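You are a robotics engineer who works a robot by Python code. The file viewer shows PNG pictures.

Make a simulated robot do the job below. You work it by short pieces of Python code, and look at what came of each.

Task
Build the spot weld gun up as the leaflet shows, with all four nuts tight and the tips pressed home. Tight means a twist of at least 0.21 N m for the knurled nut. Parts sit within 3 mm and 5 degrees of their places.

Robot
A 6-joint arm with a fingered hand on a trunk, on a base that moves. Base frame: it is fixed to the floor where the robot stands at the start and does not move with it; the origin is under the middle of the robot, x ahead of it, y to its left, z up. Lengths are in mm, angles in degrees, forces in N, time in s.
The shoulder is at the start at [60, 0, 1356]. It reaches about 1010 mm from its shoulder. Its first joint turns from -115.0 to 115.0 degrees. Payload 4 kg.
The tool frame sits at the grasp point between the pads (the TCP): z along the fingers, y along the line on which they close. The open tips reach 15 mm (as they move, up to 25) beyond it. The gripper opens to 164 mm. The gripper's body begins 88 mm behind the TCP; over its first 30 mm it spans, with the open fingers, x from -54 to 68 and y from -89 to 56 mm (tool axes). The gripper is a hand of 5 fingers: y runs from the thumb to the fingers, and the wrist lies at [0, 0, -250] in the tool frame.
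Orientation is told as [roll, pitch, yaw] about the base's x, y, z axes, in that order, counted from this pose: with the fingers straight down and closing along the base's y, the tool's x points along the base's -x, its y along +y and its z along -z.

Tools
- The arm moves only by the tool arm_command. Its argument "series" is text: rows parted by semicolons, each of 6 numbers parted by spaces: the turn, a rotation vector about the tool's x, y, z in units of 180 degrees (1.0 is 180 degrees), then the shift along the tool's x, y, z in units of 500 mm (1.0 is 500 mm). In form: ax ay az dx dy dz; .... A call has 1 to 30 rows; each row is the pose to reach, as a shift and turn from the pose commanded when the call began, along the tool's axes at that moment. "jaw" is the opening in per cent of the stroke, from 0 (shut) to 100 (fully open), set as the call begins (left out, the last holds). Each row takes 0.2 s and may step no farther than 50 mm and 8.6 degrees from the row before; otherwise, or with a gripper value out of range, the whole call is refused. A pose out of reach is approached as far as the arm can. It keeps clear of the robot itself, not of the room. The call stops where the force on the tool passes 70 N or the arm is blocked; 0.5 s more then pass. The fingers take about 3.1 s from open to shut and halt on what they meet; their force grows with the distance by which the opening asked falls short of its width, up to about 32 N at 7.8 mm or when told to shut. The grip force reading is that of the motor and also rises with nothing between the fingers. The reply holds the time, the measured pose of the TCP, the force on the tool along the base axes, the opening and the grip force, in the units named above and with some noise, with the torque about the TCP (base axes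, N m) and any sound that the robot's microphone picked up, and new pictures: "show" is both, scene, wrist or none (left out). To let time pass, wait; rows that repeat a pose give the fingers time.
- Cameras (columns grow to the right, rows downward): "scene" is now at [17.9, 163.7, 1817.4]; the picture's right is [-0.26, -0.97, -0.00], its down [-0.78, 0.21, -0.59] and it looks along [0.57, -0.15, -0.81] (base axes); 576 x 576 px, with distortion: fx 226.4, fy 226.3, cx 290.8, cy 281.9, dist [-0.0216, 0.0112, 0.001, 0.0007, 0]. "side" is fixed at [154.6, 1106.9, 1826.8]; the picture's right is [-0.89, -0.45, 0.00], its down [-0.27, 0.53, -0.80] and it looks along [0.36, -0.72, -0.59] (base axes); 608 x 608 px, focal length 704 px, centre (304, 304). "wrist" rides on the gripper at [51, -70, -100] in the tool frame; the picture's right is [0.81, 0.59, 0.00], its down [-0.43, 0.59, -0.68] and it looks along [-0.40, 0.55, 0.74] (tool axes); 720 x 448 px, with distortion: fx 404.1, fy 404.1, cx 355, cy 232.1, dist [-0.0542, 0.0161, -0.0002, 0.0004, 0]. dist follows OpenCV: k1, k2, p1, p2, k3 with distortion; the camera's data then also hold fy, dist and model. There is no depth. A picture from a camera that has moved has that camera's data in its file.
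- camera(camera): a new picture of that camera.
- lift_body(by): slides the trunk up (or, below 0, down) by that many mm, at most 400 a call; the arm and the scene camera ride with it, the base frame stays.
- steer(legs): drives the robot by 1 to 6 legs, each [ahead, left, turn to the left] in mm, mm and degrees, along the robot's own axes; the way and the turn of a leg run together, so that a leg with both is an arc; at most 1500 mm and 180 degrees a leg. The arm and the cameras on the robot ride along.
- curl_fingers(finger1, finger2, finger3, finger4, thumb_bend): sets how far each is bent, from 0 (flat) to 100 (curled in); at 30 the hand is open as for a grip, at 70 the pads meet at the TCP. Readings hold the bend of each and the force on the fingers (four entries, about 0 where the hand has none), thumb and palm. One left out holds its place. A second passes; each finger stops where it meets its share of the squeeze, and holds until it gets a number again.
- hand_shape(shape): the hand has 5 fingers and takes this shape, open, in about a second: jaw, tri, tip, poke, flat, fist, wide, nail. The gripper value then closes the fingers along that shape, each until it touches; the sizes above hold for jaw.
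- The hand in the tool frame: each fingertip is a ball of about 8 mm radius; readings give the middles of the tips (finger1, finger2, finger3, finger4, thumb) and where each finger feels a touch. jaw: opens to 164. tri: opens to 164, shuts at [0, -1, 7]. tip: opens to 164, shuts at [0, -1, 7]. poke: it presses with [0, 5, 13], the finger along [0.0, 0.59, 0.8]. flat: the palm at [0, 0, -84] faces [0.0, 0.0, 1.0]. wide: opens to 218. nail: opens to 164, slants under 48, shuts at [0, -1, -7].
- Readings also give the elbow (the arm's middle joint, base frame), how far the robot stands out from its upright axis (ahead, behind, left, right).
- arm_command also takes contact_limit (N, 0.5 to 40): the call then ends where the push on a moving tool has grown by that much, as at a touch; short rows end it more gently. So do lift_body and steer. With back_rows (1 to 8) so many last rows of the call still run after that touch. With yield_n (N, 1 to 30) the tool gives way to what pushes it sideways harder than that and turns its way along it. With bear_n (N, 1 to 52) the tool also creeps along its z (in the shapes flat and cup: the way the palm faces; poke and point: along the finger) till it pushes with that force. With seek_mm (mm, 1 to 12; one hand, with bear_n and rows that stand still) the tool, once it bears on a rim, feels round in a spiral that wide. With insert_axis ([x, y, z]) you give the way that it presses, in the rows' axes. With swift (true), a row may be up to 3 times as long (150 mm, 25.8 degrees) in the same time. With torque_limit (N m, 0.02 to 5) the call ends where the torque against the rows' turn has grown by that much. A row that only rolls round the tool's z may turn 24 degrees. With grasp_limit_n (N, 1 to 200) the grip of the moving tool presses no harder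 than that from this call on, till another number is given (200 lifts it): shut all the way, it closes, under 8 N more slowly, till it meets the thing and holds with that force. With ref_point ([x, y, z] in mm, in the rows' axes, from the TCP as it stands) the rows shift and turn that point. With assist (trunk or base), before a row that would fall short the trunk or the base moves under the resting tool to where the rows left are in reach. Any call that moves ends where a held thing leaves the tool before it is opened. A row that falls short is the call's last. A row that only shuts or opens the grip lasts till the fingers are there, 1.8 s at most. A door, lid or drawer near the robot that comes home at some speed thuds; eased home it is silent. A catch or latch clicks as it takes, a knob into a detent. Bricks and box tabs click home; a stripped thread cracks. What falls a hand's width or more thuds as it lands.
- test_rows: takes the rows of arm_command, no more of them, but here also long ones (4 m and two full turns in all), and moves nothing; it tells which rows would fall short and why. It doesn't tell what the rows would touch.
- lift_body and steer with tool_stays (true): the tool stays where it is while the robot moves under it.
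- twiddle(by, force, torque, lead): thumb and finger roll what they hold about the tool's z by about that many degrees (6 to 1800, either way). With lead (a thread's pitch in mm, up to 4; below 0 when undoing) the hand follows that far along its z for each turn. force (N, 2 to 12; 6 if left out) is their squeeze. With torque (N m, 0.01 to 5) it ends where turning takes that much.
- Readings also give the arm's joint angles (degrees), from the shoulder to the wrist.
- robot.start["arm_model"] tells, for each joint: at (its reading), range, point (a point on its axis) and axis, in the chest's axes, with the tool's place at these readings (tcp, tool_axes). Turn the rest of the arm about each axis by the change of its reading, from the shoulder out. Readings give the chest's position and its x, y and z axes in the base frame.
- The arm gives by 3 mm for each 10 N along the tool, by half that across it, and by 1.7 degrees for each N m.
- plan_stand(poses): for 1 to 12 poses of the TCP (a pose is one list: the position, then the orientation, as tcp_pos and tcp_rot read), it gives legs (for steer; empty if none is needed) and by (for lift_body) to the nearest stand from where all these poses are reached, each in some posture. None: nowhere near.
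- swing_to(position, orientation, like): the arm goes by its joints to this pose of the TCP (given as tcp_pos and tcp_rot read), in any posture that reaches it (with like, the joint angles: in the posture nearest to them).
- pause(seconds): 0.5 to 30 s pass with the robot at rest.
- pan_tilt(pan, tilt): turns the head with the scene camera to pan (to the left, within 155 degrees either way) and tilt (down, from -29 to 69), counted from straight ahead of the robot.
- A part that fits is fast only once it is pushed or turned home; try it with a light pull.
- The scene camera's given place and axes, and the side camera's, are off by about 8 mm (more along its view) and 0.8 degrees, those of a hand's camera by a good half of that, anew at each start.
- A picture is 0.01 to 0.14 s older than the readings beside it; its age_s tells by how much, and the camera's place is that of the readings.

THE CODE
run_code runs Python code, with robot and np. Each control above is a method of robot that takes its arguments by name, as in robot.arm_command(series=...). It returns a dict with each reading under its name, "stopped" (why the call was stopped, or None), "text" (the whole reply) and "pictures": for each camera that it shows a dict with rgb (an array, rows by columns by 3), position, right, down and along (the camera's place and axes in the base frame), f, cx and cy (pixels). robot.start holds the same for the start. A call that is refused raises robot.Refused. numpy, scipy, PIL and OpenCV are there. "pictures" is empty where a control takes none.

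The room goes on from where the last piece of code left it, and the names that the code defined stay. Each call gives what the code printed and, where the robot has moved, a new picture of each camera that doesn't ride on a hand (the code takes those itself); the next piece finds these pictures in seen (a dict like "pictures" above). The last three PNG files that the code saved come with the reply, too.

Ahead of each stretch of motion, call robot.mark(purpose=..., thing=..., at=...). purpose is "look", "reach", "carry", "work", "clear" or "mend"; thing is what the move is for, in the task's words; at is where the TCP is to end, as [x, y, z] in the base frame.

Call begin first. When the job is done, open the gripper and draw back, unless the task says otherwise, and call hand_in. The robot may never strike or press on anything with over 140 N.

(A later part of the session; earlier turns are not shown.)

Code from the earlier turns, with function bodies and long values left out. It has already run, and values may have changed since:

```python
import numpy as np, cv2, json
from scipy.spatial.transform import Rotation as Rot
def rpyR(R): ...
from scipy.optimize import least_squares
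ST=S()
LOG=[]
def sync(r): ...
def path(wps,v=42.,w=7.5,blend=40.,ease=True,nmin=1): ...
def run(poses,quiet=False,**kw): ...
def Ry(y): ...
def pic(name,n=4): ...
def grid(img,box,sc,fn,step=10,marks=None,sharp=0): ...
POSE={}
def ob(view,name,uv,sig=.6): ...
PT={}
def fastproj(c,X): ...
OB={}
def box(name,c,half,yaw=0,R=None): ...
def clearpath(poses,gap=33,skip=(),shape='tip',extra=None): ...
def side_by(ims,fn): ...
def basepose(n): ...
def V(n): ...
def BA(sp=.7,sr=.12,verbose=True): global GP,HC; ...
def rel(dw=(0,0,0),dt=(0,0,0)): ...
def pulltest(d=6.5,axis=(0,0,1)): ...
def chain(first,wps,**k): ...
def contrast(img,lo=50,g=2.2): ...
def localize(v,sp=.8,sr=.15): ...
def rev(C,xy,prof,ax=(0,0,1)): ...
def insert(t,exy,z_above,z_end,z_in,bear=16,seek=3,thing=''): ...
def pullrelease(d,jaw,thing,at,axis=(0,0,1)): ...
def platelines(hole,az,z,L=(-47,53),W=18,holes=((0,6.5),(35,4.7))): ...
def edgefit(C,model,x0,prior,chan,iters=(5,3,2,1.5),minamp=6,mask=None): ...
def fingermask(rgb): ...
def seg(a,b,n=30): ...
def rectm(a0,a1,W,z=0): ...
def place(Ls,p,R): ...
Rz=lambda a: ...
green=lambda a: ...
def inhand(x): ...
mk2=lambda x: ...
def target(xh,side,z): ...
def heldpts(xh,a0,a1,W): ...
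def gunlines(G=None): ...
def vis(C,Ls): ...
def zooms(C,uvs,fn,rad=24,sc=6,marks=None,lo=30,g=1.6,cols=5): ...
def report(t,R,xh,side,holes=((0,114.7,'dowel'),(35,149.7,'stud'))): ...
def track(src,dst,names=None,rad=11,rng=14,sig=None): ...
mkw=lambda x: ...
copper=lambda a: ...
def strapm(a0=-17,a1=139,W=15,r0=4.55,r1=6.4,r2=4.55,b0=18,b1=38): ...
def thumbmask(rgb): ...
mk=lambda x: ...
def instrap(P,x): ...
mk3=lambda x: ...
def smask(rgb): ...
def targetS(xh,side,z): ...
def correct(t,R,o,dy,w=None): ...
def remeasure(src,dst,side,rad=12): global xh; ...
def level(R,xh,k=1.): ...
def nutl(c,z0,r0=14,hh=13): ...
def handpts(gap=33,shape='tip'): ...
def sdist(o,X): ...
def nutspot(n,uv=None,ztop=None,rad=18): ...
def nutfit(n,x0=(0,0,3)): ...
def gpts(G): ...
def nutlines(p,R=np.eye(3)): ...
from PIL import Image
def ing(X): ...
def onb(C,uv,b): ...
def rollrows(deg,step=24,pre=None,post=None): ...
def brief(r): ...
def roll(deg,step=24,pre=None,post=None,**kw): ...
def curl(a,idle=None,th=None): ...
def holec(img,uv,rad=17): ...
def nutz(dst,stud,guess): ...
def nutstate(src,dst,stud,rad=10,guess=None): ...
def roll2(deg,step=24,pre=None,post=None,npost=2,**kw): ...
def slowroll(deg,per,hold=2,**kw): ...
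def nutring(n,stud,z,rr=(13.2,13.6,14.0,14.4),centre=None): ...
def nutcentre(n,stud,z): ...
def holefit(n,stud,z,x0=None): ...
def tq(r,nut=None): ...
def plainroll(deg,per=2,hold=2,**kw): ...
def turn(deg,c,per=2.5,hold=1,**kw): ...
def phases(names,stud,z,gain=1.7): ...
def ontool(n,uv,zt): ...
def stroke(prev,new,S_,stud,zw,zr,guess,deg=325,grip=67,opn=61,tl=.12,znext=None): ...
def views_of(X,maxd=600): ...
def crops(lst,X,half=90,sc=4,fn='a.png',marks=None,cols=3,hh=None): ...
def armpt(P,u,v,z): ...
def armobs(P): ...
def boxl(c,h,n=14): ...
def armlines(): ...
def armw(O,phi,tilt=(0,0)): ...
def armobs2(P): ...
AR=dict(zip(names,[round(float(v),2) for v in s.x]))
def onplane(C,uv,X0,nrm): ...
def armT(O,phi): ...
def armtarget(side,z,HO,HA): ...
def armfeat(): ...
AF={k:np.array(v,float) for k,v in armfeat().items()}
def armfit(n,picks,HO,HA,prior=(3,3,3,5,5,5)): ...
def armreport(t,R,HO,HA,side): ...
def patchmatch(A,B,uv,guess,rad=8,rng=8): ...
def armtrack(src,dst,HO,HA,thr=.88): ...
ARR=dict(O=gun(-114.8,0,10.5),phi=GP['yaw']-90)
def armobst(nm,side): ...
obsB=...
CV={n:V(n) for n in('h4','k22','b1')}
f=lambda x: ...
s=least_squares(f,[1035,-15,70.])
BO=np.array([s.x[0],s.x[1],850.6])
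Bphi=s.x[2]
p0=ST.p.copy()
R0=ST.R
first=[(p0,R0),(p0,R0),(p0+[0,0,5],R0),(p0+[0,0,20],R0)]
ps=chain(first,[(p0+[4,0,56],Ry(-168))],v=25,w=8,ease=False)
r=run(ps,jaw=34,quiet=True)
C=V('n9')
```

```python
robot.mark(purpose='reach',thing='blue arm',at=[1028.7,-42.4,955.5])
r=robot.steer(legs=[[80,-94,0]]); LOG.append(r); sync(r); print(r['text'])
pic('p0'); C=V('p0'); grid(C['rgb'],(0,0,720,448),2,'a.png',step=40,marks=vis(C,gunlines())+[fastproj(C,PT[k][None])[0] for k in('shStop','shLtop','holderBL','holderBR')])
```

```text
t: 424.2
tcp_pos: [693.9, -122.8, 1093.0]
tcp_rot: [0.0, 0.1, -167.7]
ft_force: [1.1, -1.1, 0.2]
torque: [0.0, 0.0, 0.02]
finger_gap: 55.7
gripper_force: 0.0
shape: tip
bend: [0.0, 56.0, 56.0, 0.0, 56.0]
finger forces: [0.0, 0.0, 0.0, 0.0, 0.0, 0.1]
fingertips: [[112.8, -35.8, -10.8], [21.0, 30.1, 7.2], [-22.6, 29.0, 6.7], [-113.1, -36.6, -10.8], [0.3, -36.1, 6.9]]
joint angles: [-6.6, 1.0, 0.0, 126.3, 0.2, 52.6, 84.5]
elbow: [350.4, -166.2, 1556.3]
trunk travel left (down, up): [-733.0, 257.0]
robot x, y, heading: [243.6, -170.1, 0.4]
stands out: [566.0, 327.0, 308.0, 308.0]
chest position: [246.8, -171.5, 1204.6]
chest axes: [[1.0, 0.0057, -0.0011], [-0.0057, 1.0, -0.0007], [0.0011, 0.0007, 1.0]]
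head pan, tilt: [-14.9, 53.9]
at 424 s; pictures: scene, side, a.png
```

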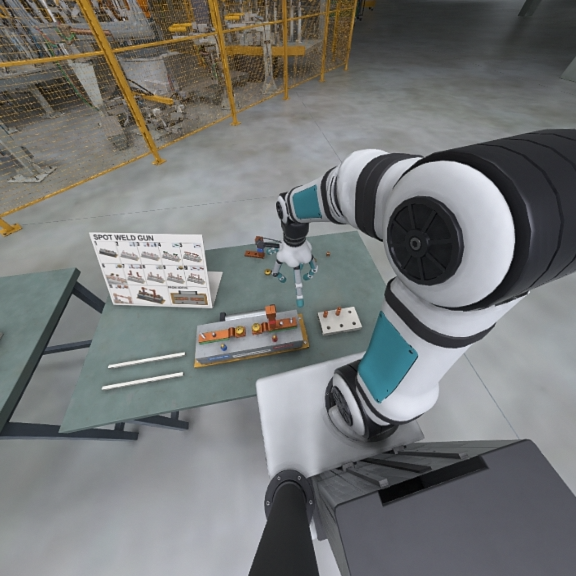

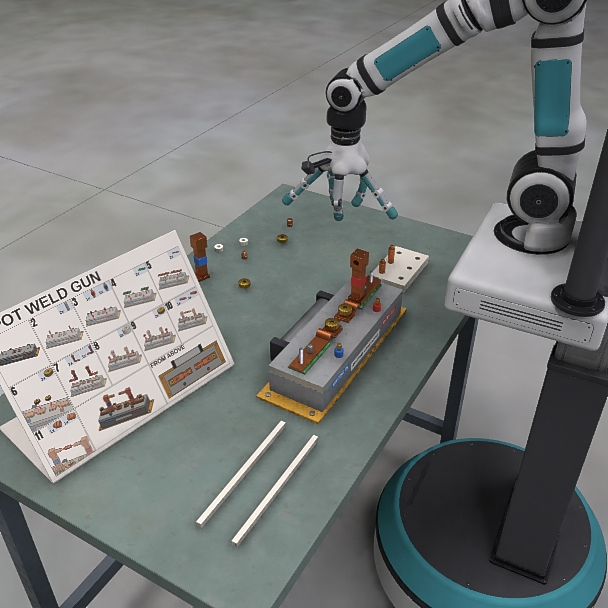

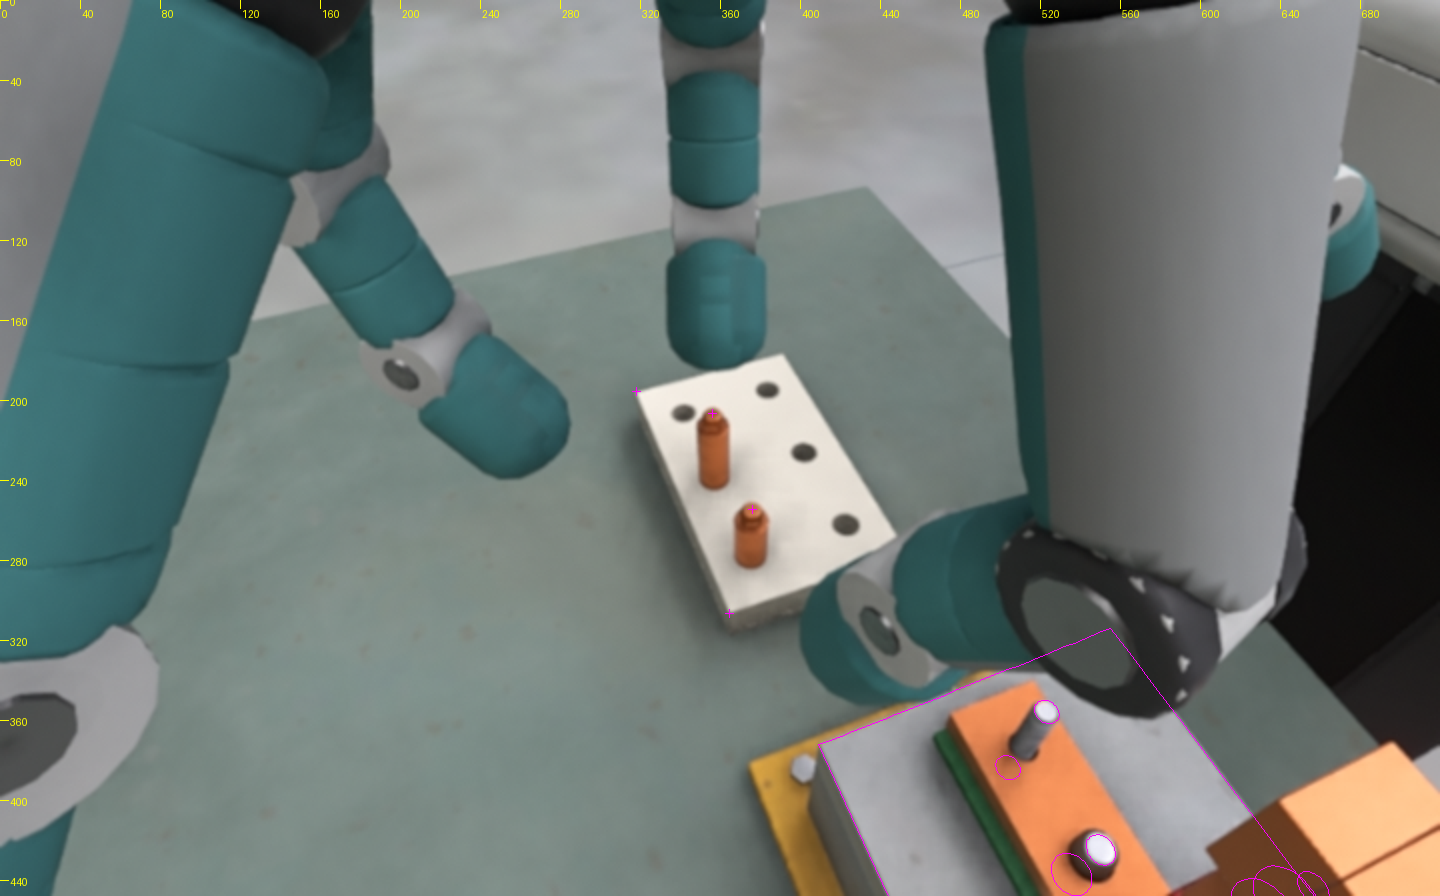

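```python
RB=Ry(Bphi-90); pB=BO+Rz(Bphi)@[-AR['up']+3.3,0,AR['zh']+6.0]
pH=pB+[0,0,38]
ps=path([(pH+[-50,-12,35],Ry(-36)),(pH,RB)],v=42,w=8.3,blend=50)
cp=clearpath(ps,56,[]); print(len(ps),cp)
if cp[0][0]>5:
    r=run(ps,quiet=True); brief(r); pic('p1'); C=V('p1')
    grid(C['rgb'],(0,0,720,448),2,'a.png',step=40,marks=vis(C,armw(BO,Bphi)))
    grid(C['rgb'],(245,200,425,430),4.5,'b.png',step=10,sharp=1)
```

```text
19 [(20.1, 'armB', 'th', 18), (73.7, 'aRhead', 'f4', 0), (93.4, 'aRpost', 'f4', 0), (109.3, 'studR', 'f4', 1), (114.7, 'nutC', 'f1', 18)]
t 428.5 | stop None | pos [1030.1, -40.2, 993.1] rot [-0.2, 0.0, -23.8] j6 -55.8 | F [-1.1, -0.1, 0.4] T [-0.04, 0.0, 0.02] | gap 55.7 bend [0.0, 56.0, 56.0, 0.0, 56.0] ff [0.1, 0.0, 0.1, 0.0, 0.0, 0.1] |
at 428 s; pictures: scene, side, a.png, b.png
```

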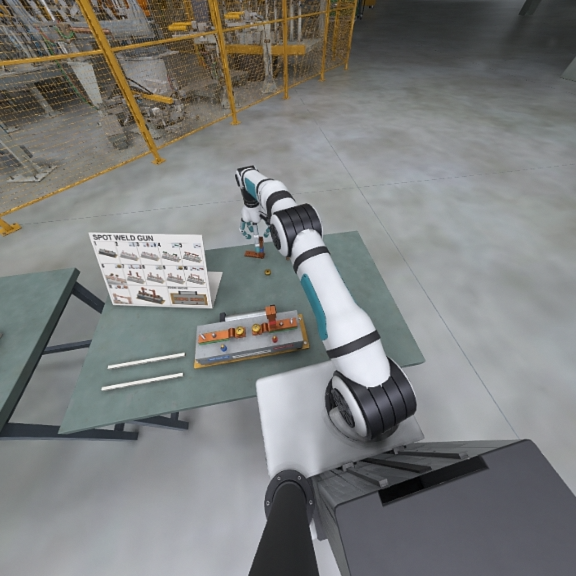

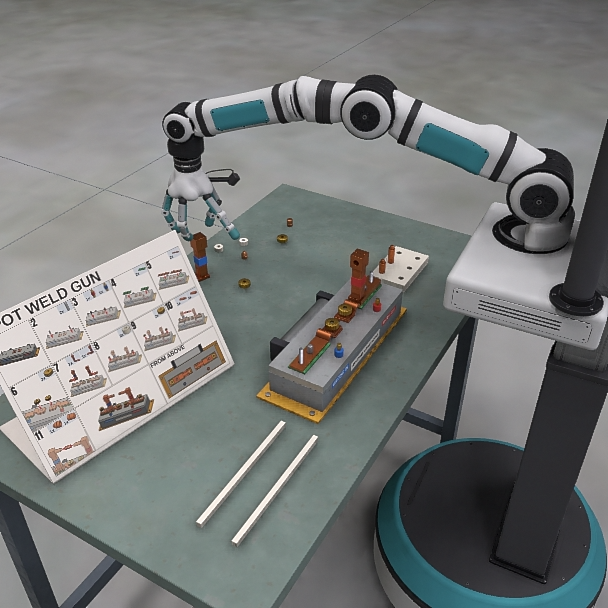

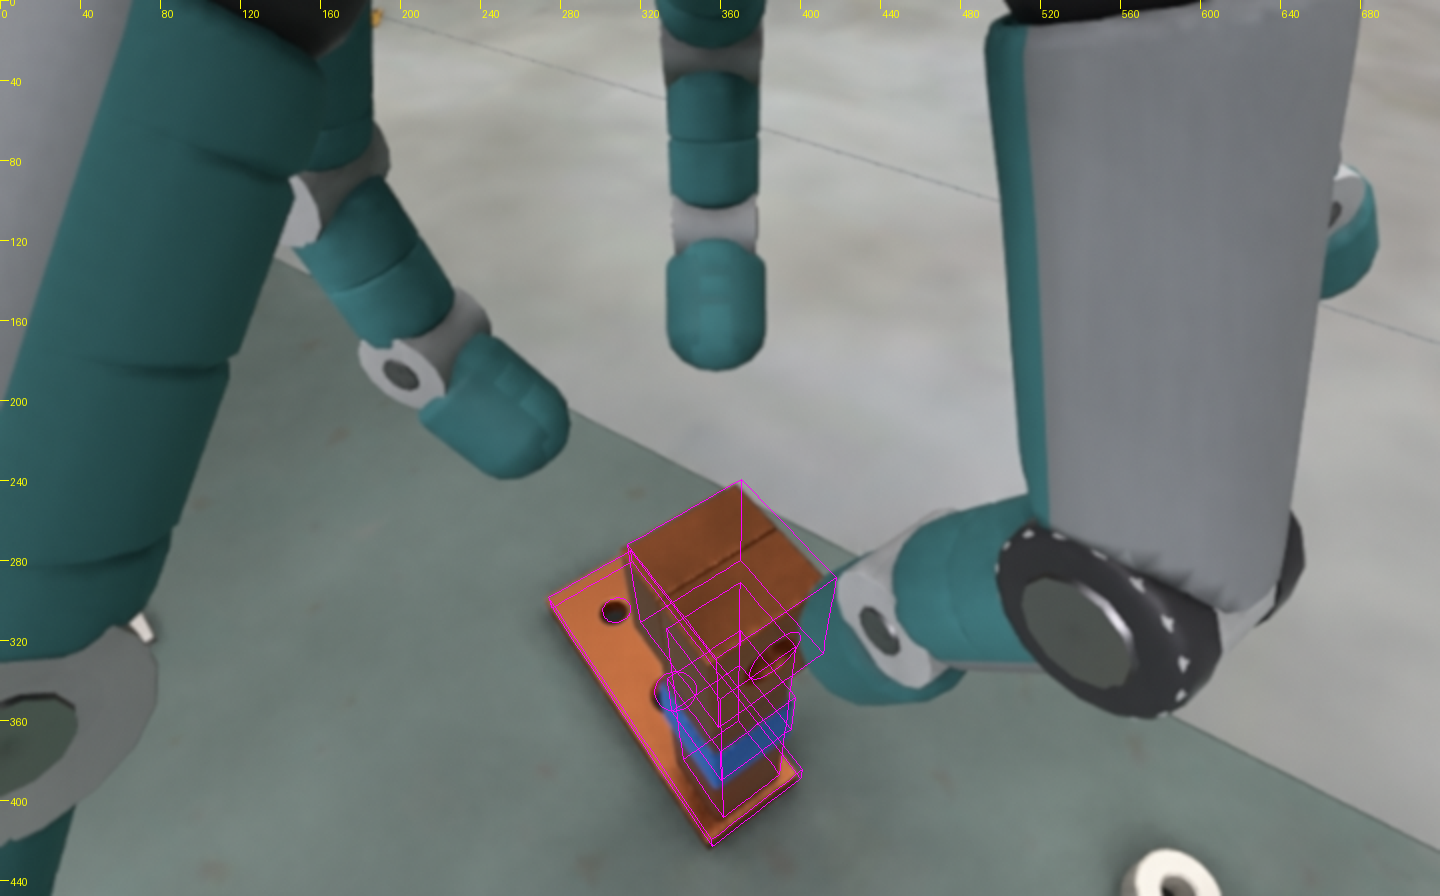

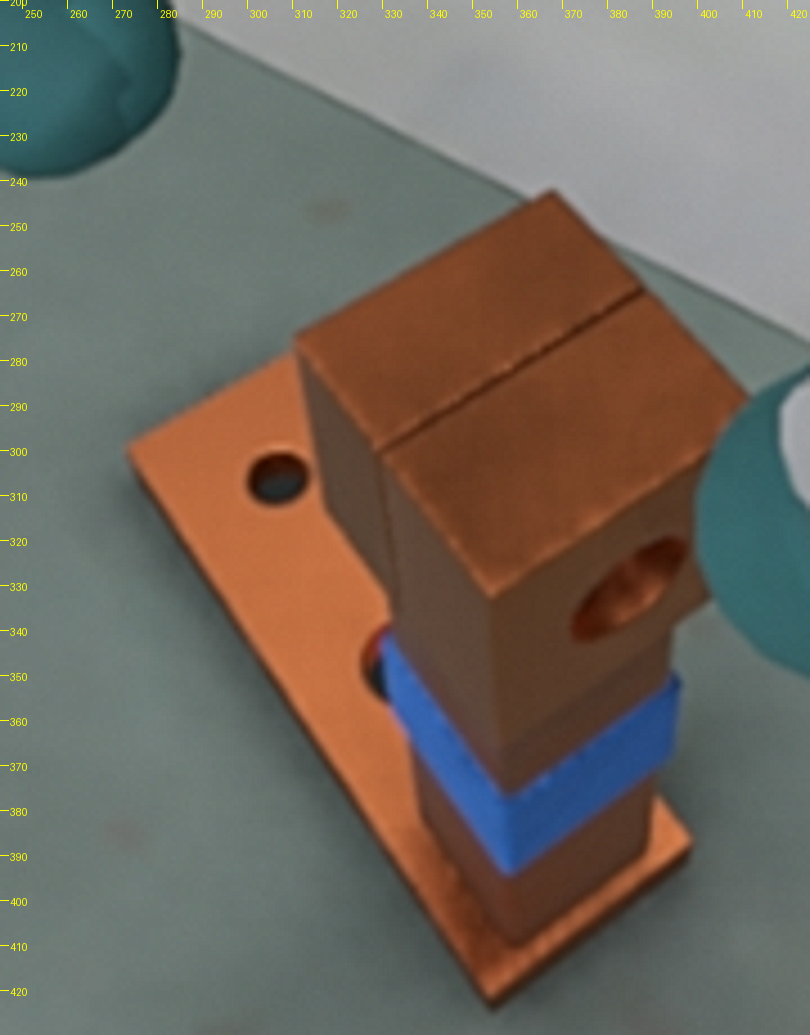

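```python
t,R=basepose('p1'); HO,HA=R.T@(BO-t),R.T@Rz(Bphi)
HO,HA=armfit('p1',dict(hn=(354.6,332.7),hl=(310.1,274.9),hf=(367.9,241.6),hbl=(317,312.7),sock=(384.8,330.9),fl=(272.6,299.3),fn=(354.6,421.6),fr=(399,387.3),fnb=(354.3,424.9),hole=(306.8,306.2),bt=(357.9,377.3),bb=(358.3,395.1)),HO,HA,prior=(3,3,.8,.3,.3,3))
BO=t+R@HO; A=R@HA; Bphi=np.degrees(np.arctan2(A[1,0],A[0,0])); print(BO,Bphi,np.degrees(A[:2,2]))
RB=Ry(Bphi-90); pB=BO+A@[-AR['up']+3.3,0,AR['zh']+5.2]
ST.p,ST.R=t.copy(),R
ps=path([(pB+[0,0,22],RB),(pB,RB)],v=12,w=3,blend=10)
r=run(ps,quiet=True); brief(r); print(pB)
pic('p2'); C=V('p2')
grid(C['rgb'],(200,130,520,448),3,'a.png',step=40,marks=vis(C,armw(BO,Bphi)))
```

```text
p1 change [ 1.75 -0.35 -0.33 -0.05 -0.15  0.11] sd [0.13 0.19 0.36 0.07 0.08 0.12] res {'hn': [-0.1, -0.2], 'hl': [0.1, -0.1], 'hf': [0.1, -0.0], 'hbl': [0.4, 0.6], 'sock': [-0.1, -0.1], 'fl': [0.3, 0.4], 'fn': [-0.5, 0.0], 'fr': [0.3, -0.4], 'fnb': [0.1, 0.2], 'hole': [-0.1, -0.1], 'bt': [-0.4, 1.5], 'bb': [-0.0, -1.1]}
[1037.72  -18.73  850.96] 65.88228799574073 [-0.16  0.01]
t 429.9 | stop None | pos [1027.7, -42.1, 953.6] rot [0.3, 0.1, -24.0] j6 -56.1 | F [-0.5, 0.2, 0.2] T [0.02, 0.0, -0.03] | gap 55.7 bend [0.0, 56.0, 56.0, 0.0, 56.0] ff [0.0, 0.1, 0.1, 0.0, 0.1, 0.0] | 
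[1026.99  -42.02  954.55]
at 430 s; pictures: scene, side, a.png
```

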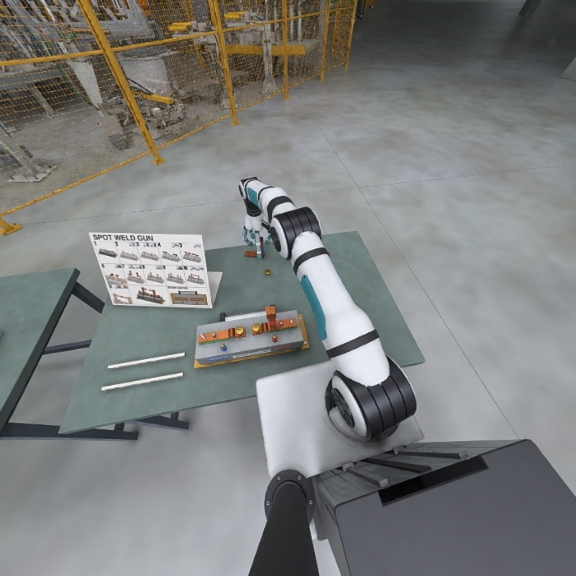

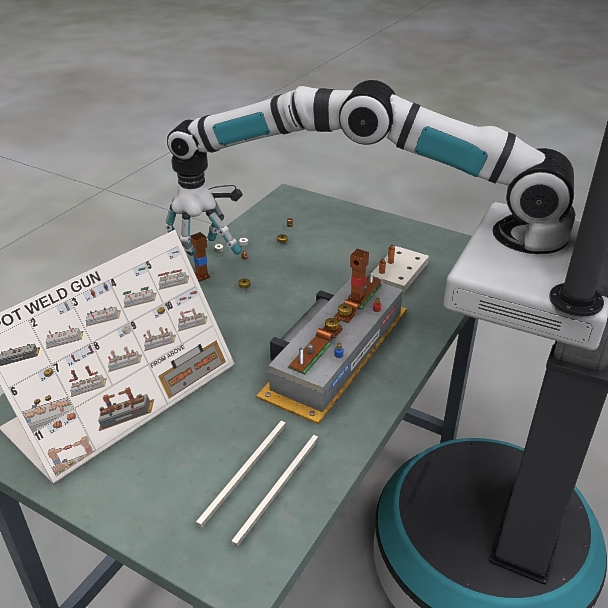

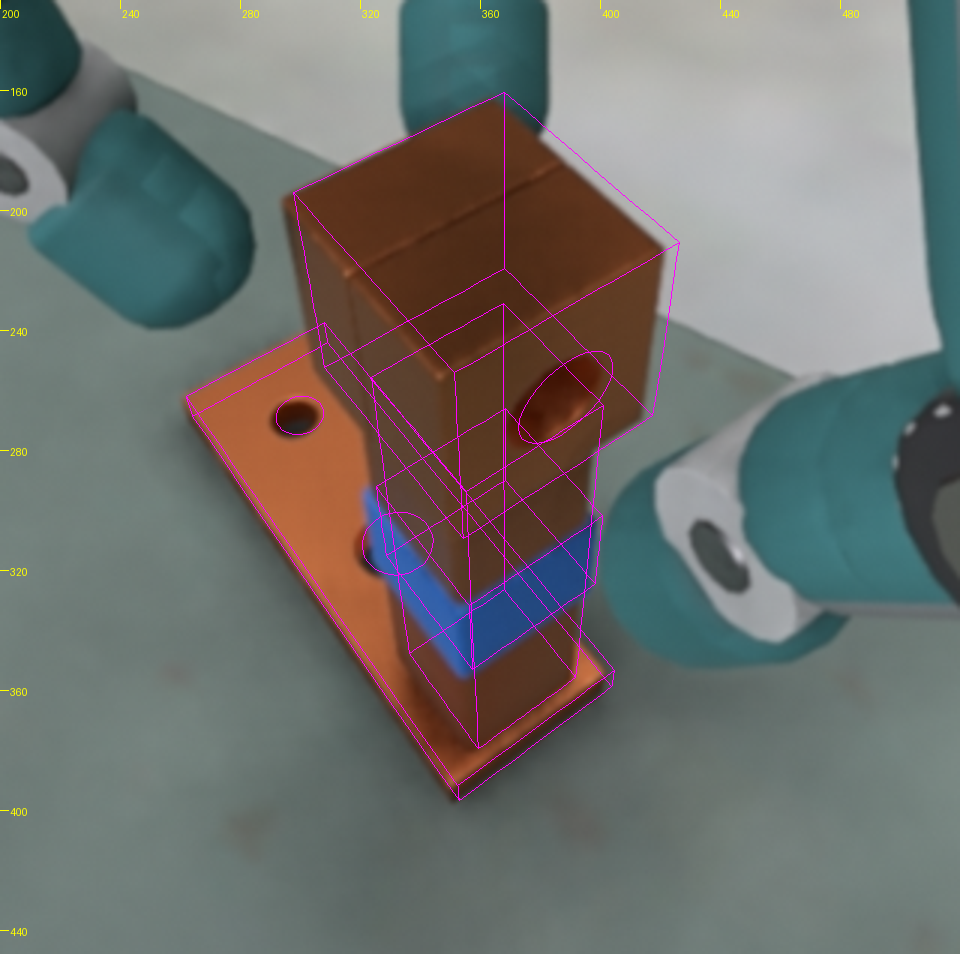

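```python
r=run([(rel(dt=(1.1,0,0)),ST.R)]*9,jaw=0,grasp_limit_n=200,quiet=True); brief(r); print(r['fingertips'],r['touch'])
pic('p3'); C=V('p3')
grid(C['rgb'],(250,150,440,410),4,'a.png',step=10,sharp=1)
```

```text
t 432.1 | stop None | pos [1027.1, -42.0, 953.9] rot [0.3, -0.1, -24.0] j6 -56.1 | F [0.16, 0.55, 0.72] T [0.06, -0.03, 0.03] | gap 29.2 bend [19.0, 65.0, 65.0, 18.0, 63.0] ff [0.1, 15.2, 16.9, 0.0, 46.8, 0.0] | 
[[99.1, -31.3, -0.8], [8.4, 17.1, 5.1], [-8.5, 17.0, 4.8], [-99.1, -31.8, -0.2], [-0.2, -18.8, 4.2]] [None, [8.4, 11.6, 4.8], [-8.1, 12.0, 5.0], None, [-0.4, -17.9, 2.4]]
at 432 s; pictures: scene, side, a.png
```

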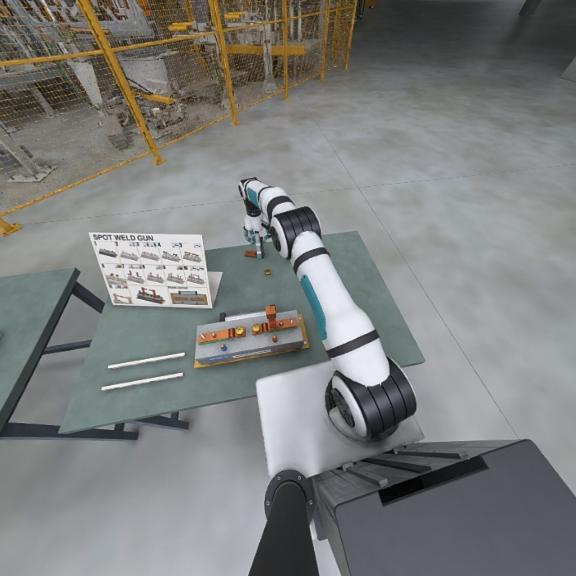

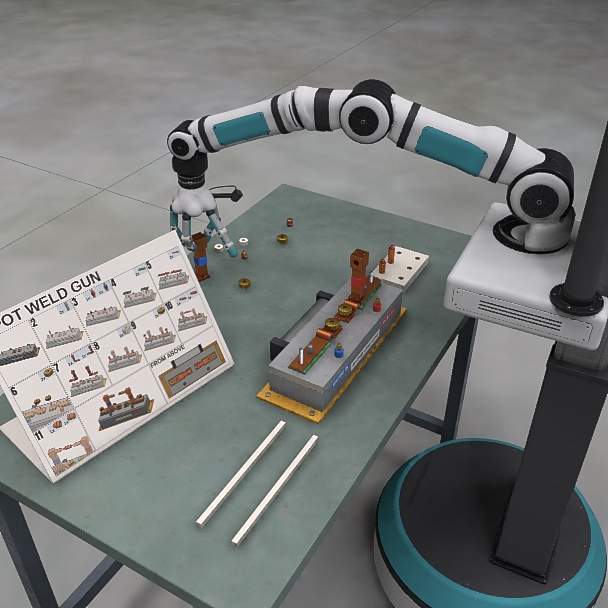

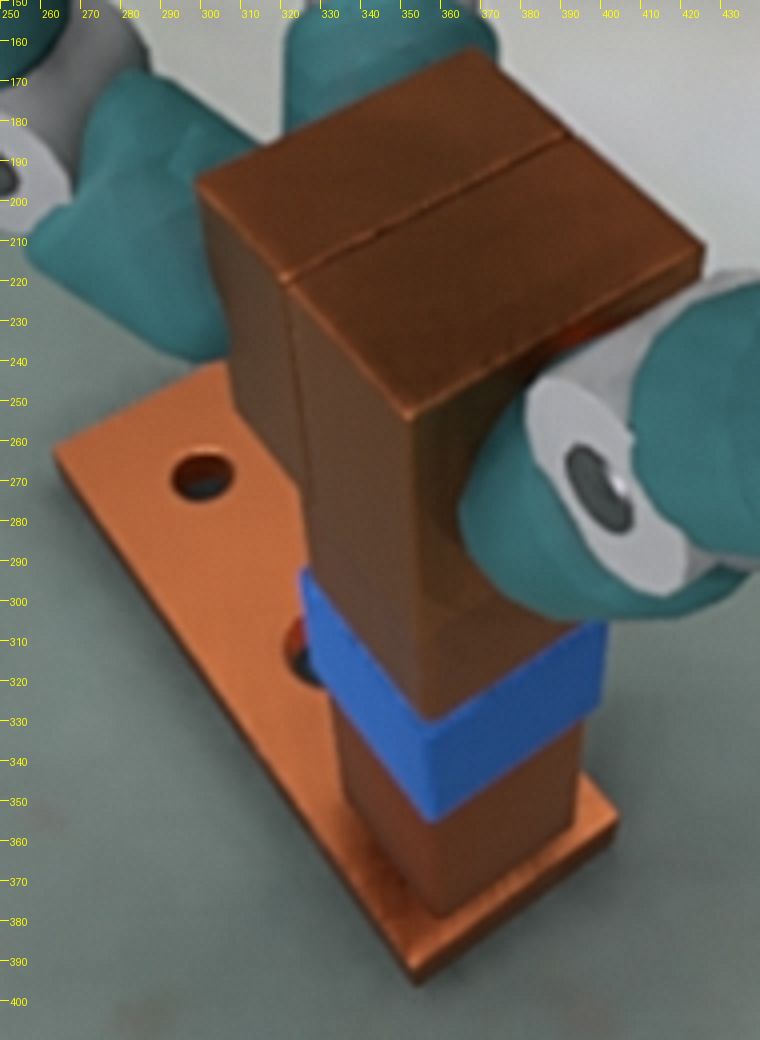

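```python
t,R=basepose('p3'); HO,HA=R.T@(BO-t),R.T@Rz(Bphi)
HO,HA=armfit('p3',dict(hn=(352.5,254),hl=(298.6,195.6),hf=(368.2,161),hr=(426.8,211.5),hbl=(309,252),fl=(262.8,262.5),fn=(353.5,392),fr=(405.2,353.8),fnb=(354,397),hole=(300.6,269.2)),HO,HA)
piv=np.array([-AR['up'],0,AR['zh']]); c=HO+HA@piv; HAs=Rot.from_rotvec(np.radians([4.,0,0])).as_matrix()@HA; HOs=c+[0,-1.2,.8]-HAs@piv
pT,RT=armtarget(1,973,HOs,HAs); print(pT,rpyR(RT))
heldA=np.array([[*(HOs+HAs@np.array([u,v,3.])),3.5] for u in np.linspace(-39,50,10) for v in(-13,0,13)])
ST.p,ST.R=t.copy(),R
ps=path([(ST.p+[-15,0,60],ST.R),(np.array([780,40,1088.]),Rot.from_matrix([ST.R,RT,RT]).mean().as_matrix()),(pT+[25,-12,10],RT),(pT,RT)],v=40,w=6,blend=60)
cp=clearpath(ps,28,['armB','armBfoot','table'],extra=heldA); print(len(ps),cp)
robot.mark(purpose='carry',thing='blue arm',at=(pT-[0,0,39]).tolist())
if cp[0][0]>3:
    r=run(ps,quiet=True); brief(r); pic('p4'); C=V('p4'); t,R=basepose('p4')
    grid(C['rgb'],(0,0,720,448),2,'a.png',step=40,marks=vis(C,gunlines()))
    grid(C['rgb'],(250,150,450,430),4,'b.png',step=10,sharp=1)
```

```text
p3 change [ 0.47  0.69  0.03  0.05 -0.09 -0.08] sd [0.13 0.19 0.26 0.06 0.08 0.11] res {'hn': [-0.2, 0.3], 'hl': [0.1, -0.8], 'hf': [0.3, 0.3], 'hr': [-0.1, -0.4], 'hbl': [0.0, 0.8], 'fl': [0.1, 0.3], 'fn': [0.1, -0.0], 'fr': [-0.1, 0.0], 'fnb': [0.0, -0.1], 'hole': [-0.1, -0.1]}
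[ 619.18  148.68 1077.22] [ 4.39 -0.01 -3.23]
14 [(4.6, 'studL', 'held', 13), (22.1, 'dowL', 'held', 13), (33.1, 'fitBg2', 'held', 13), (33.9, 'bumpL', 'held', 13), (39.1, 'nutiL', 'held', 12)]
t 435.4 | stop None | pos [617.9, 147.4, 1075.2] rot [4.2, 0.3, -3.5] j6 -45.5 | F [0.4, 0.3, -8.0] T [-0.05, 0.05, 0.01] | gap 28.3 bend [25.0, 66.0, 65.0, 27.0, 63.0] ff [0.0, 16.0, 17.6, 0.0, 53.0, 0.0] |
at 435 s; pictures: scene, side, a.png, b.png
```

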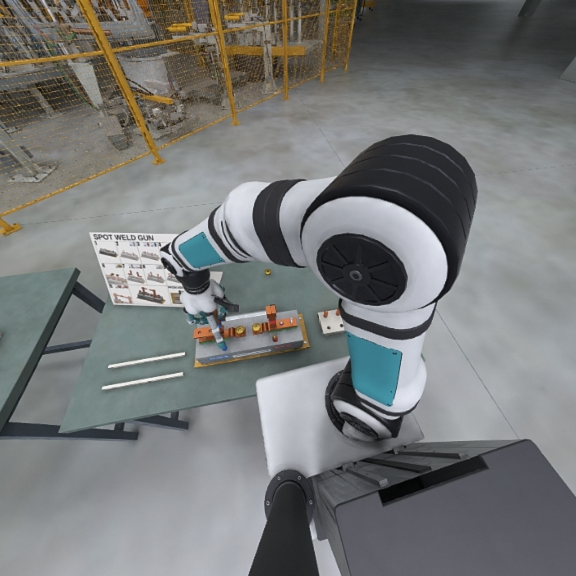

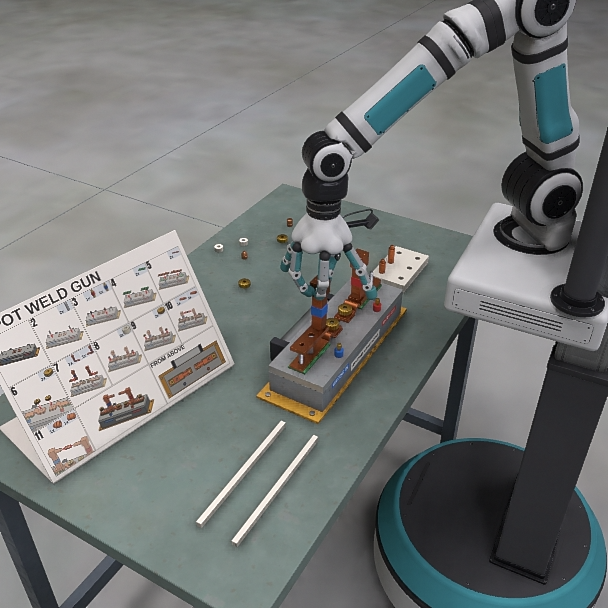

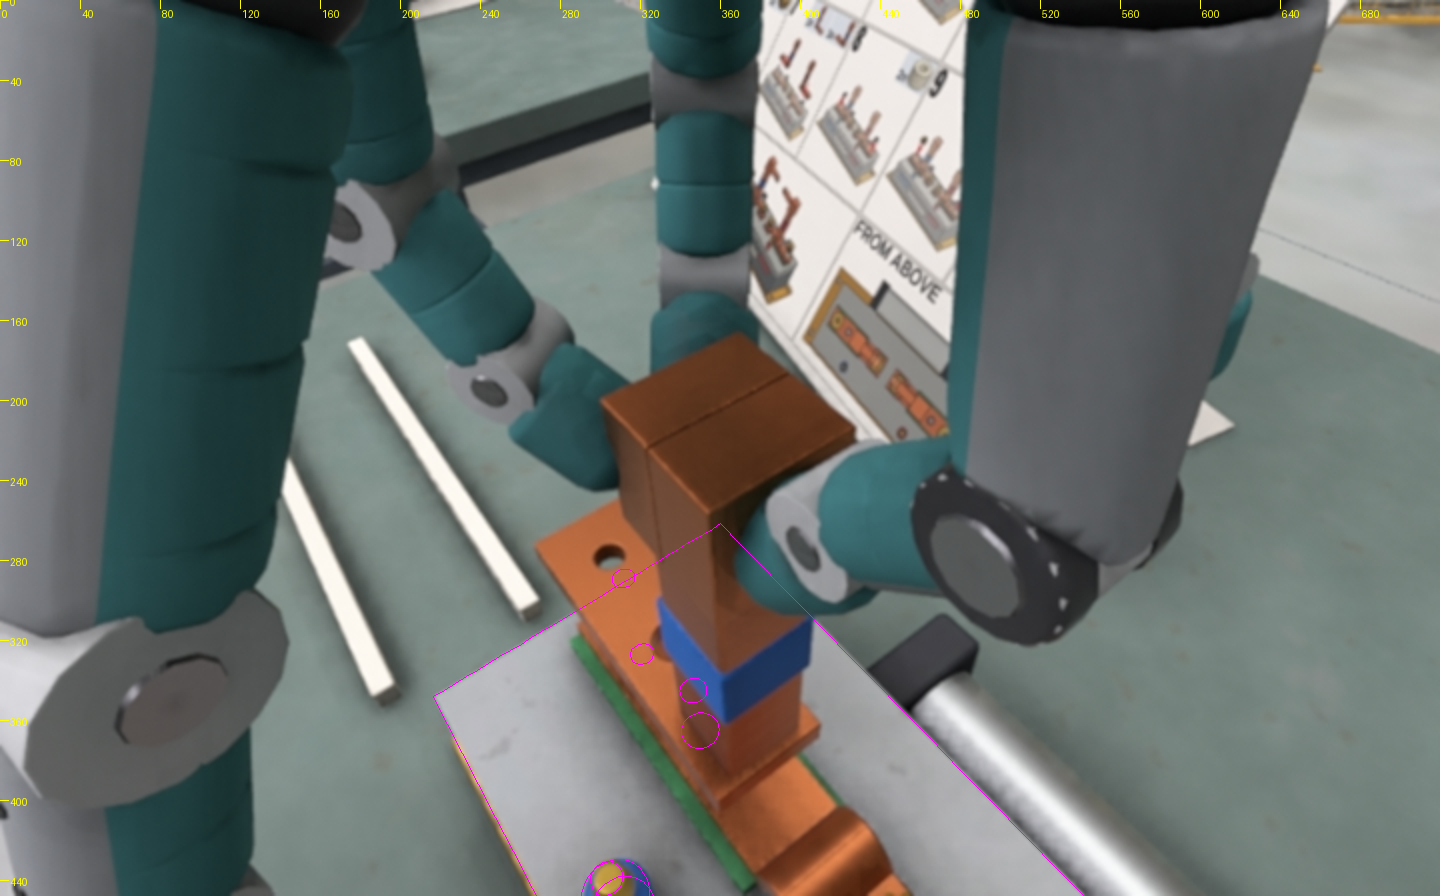

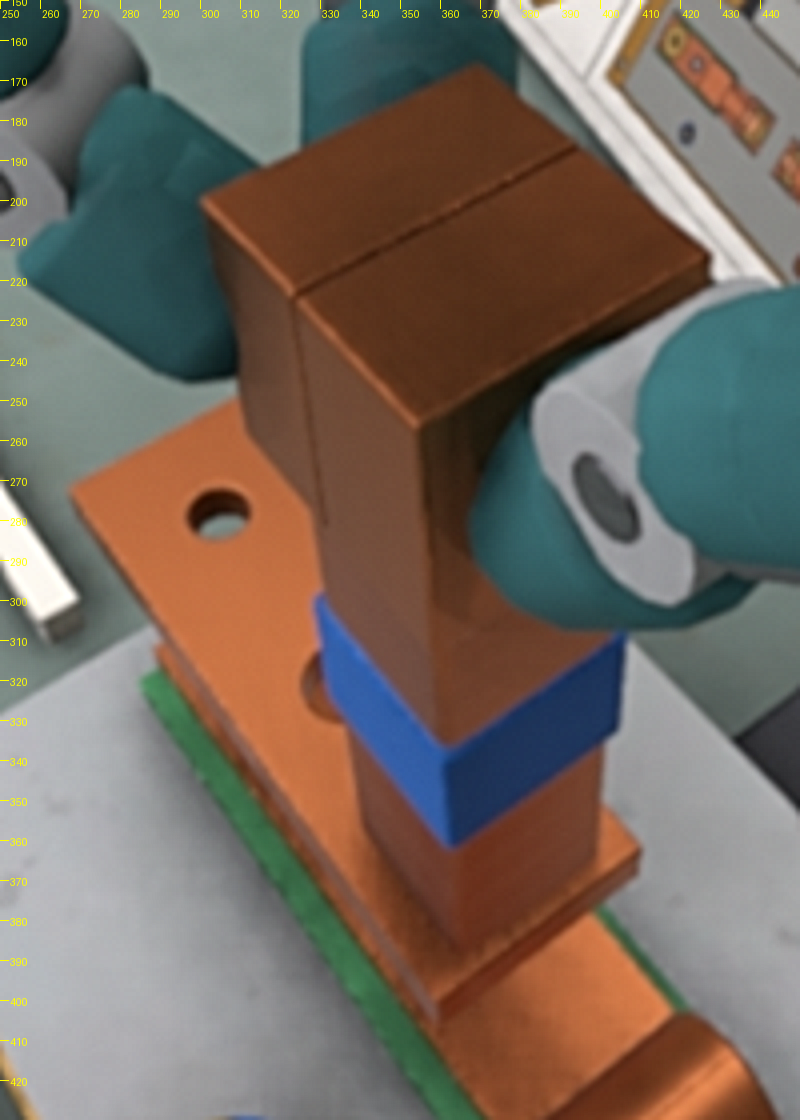

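```python
C=V('p4')
def gunedges(G=None):
    return [np.linspace(PT[a],PT[b],60) for a,b in[('topBL','topBR'),('topBR','topFR'),('topFR','topFL'),('topFL','topBL')]]
ims=[grid(C['rgb'],(u-20,v-20,u+20,v+20),10,None,step=5,marks=vis(C,gunlines())) for u,v in[(217,348),(305,430),(430,332),(530,432)]]
W=Image.new('RGB',(1600,400)); [W.paste(im,(400*i,0)) for i,im in enumerate(ims)]; W.save('a.png')
print(fastproj(C,np.array([PT['topFL'],PT['fitBluetop']])))
HO,HA=armfit('p4',dict(hn=(354.5,257),hl=(300,199.8),hf=(370,165.2),hr=(428.5,214.2),hbl=(311.5,258),fl=(267.2,272.5),fn=(359.5,401.2),fr=(410.5,362.2),fnb=(359.8,406.5),frb=(409.5,368),hole=(304.8,278.8)),HO,HA)
t,R=basepose('p4'); armreport(t,R,HO,HA,1)
```

```text
[[216.54 348.49]
 [302.95 438.9 ]]
p4 change [ 0.09 -1.44  0.86  2.21  0.22 -0.12] sd [0.14 0.18 0.28 0.07 0.08 0.11] res {'hn': [-0.3, -0.1], 'hl': [0.5, -0.2], 'hf': [-0.2, 0.8], 'hr': [-0.1, -0.7], 'hbl': [0.4, 0.8], 'fl': [-0.1, 0.1], 'fn': [-0.4, 0.2], 'fr': [0.3, -0.0], 'fnb': [-0.2, 0.1], 'frb': [0.6, 0.1], 'hole': [-0.1, -0.4]}
big hole off [-2.42  1.07] z 971.1 | small hole off [-2.35  1.  ] z 972.1 | tilt (world x,y of its up) [ 0.39 -1.65]
at 435 s; pictures: a.png
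```

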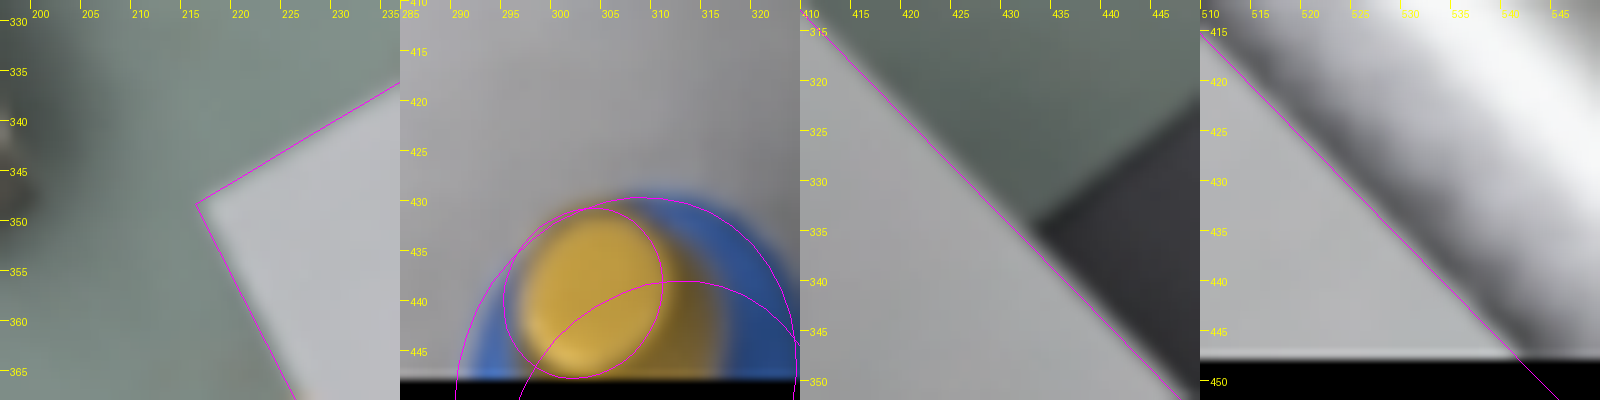

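```python
ob('p4','topFL',(217.5,348.8),.4); ob('p4','fitBluetop',(304.3,439.3),.4)
t,R=localize('p4'); armreport(t,R,HO,HA,1)
ST.p,ST.R=t.copy(),R
pT,RT=armtarget(1,969.5,HO,HA)
ps=[((ST.p+pT)/2,Rot.from_matrix([ST.R,RT]).mean().as_matrix()),(pT,RT),(pT,RT)]+[(pT-[0,0,z],RT) for z in (1,2,3,4.5,6.5,9,12,15)]
r=run(ps,contact_limit=2.5,quiet=True); brief(r)
pic('p5'); track('p4','p5',rad=7); t,R=localize('p5'); HO,HA=armtrack('p4','p5',HO,HA,thr=.85); armreport(t,R,HO,HA,1)
C=V('p5'); grid(C['rgb'],(200,130,520,448),3,'b.png',step=40,marks=vis(C,gunlines()))
```

```text
p4 corr [-0.34  0.45  0.11  0.03  0.03 -0.01] res {'topFL': [0.0, 0.0], 'fitBluetop': [-0.1, -0.0]}
  pose [ 617.17  147.57 1074.6 ] [ 4.25  0.29 -3.49]
big hole off [-2.8   1.57] z 971.2 | small hole off [-2.73  1.5 ] z 972.2 | tilt (world x,y of its up) [ 0.42 -1.68]
t 437.6 | stop stopped in row 9: the force on the tool changed by as much as was asked; the commanded pose now lies on the row's line, as far along as the tool got | pos [622.2, 151.5, 1072.8] rot [2.6, -0.3, -3.5] j6 -43.4 | F [-0.5, -0.4, -7.6] T [0.01, 0.02, -0.01] | gap 28.4 bend [25.0, 66.0, 66.0, 27.0, 63.0] ff [0.1, 16.6, 18.5, 0.0, 59.2, 0.0] | 
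lost fitBluetop 0.79
p5 corr [-0.3   0.27  0.19  0.03  0.03  0.01] res {'topFL': [-0.1, -0.0]}
  pose [ 621.06  152.02 1073.33] [ 2.7  -0.18 -3.47]
  lost fnb 0.81
p5 change [-0.06 -1.02  0.74  0.36 -0.05  0.07] sd [0.15 0.2  0.3  0.07 0.08 0.12] res {'hn': [-0.5, -0.0], 'hl': [0.7, -0.3], 'hf': [-0.4, 1.0], 'hr': [0.1, -0.8], 'hbl': [0.4, 0.8], 'fl': [0.1, 0.1], 'fn': [-0.5, 0.3], 'fr': [0.2, -0.1], 'frb': [0.5, 0.2], 'hole': [-0.2, -0.4]}
big hole off [1.82 1.58] z 968.2 | small hole off [1.93 1.51] z 968.1 | tilt (world x,y of its up) [0.03 0.25]
at 438 s; pictures: scene, side, b.png
```

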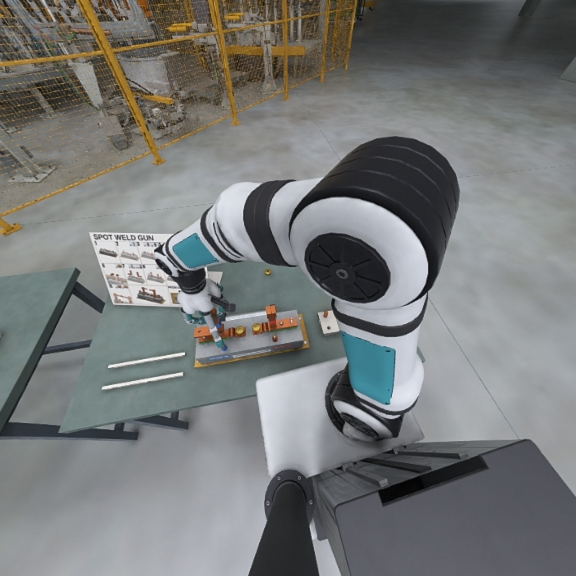

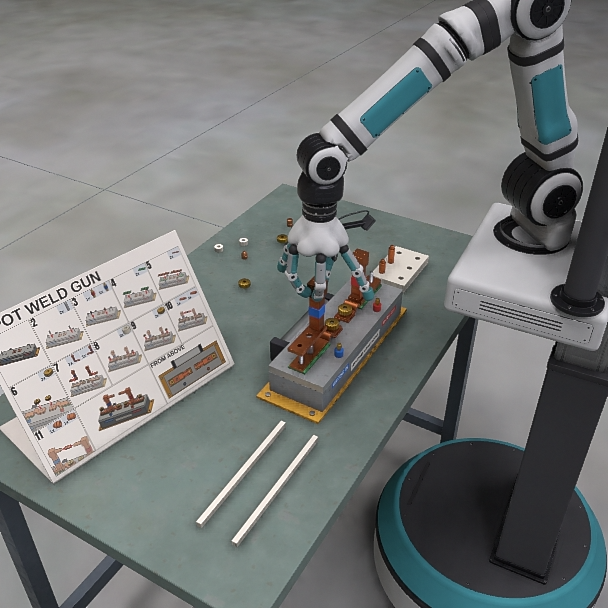

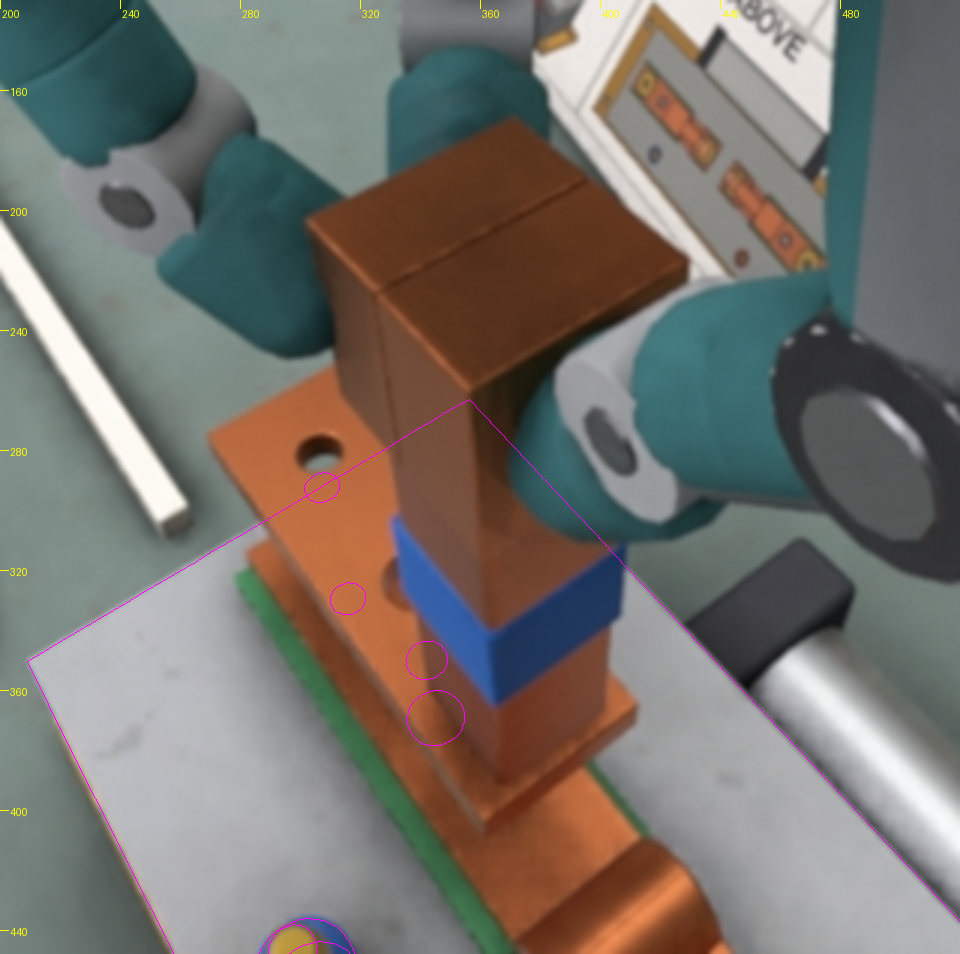

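```python
ST.p,ST.R=t.copy(),R
p1=ST.p+[-1.8,-1.45,.3]
ps=[(p1,ST.R)]*2+[(p1-[0,0,z],ST.R) for z in (1,2,3,4.5,6.5,9,12,15)]
r=run(ps,contact_limit=2.5,quiet=True); brief(r)
pic('p6'); track('p5','p6',rad=7); t,R=localize('p6'); HO,HA=armtrack('p5','p6',HO,HA,thr=.85); armreport(t,R,HO,HA,1)
C=V('p6'); grid(C['rgb'],(200,130,520,448),3,'b.png',step=40,marks=vis(C,gunlines()))
```

```text
t 439.9 | stop None | pos [620.7, 149.2, 1060.5] rot [2.9, -0.1, -3.4] j6 -43.7 | F [0.8, 1.4, -7.9] T [0.12, 0.03, 0.0] | gap 28.3 bend [25.0, 66.0, 66.0, 27.0, 63.0] ff [0.0, 17.1, 18.3, 0.0, 59.2, 0.0] | 
p6 corr [-0.47  0.26  0.19  0.03  0.05  0.02] res {'topFL': [-0.1, -0.0]}
  pose [ 619.45  150.01 1060.28] [ 2.91 -0.03 -3.46]
  lost hole 0.42
p6 change [ 0.27 -1.13 -0.55 -0.02 -0.09  0.08] sd [0.16 0.24 0.34 0.1  0.1  0.15] res {'hn': [-0.1, 0.3], 'hl': [0.5, -0.6], 'hf': [0.3, 0.4], 'hr': [-1.4, -0.5], 'hbl': [0.3, 0.7], 'fl': [-0.5, -0.4], 'fn': [-0.9, 0.6], 'fr': [0.3, -0.1], 'frb': [0.8, -0.3]}
big hole off [-0.2  -1.16] z 955.8 | small hole off [-0.05 -1.23] z 955.7 | tilt (world x,y of its up) [0.08 0.03]
at 440 s; pictures: scene, side, b.png
```

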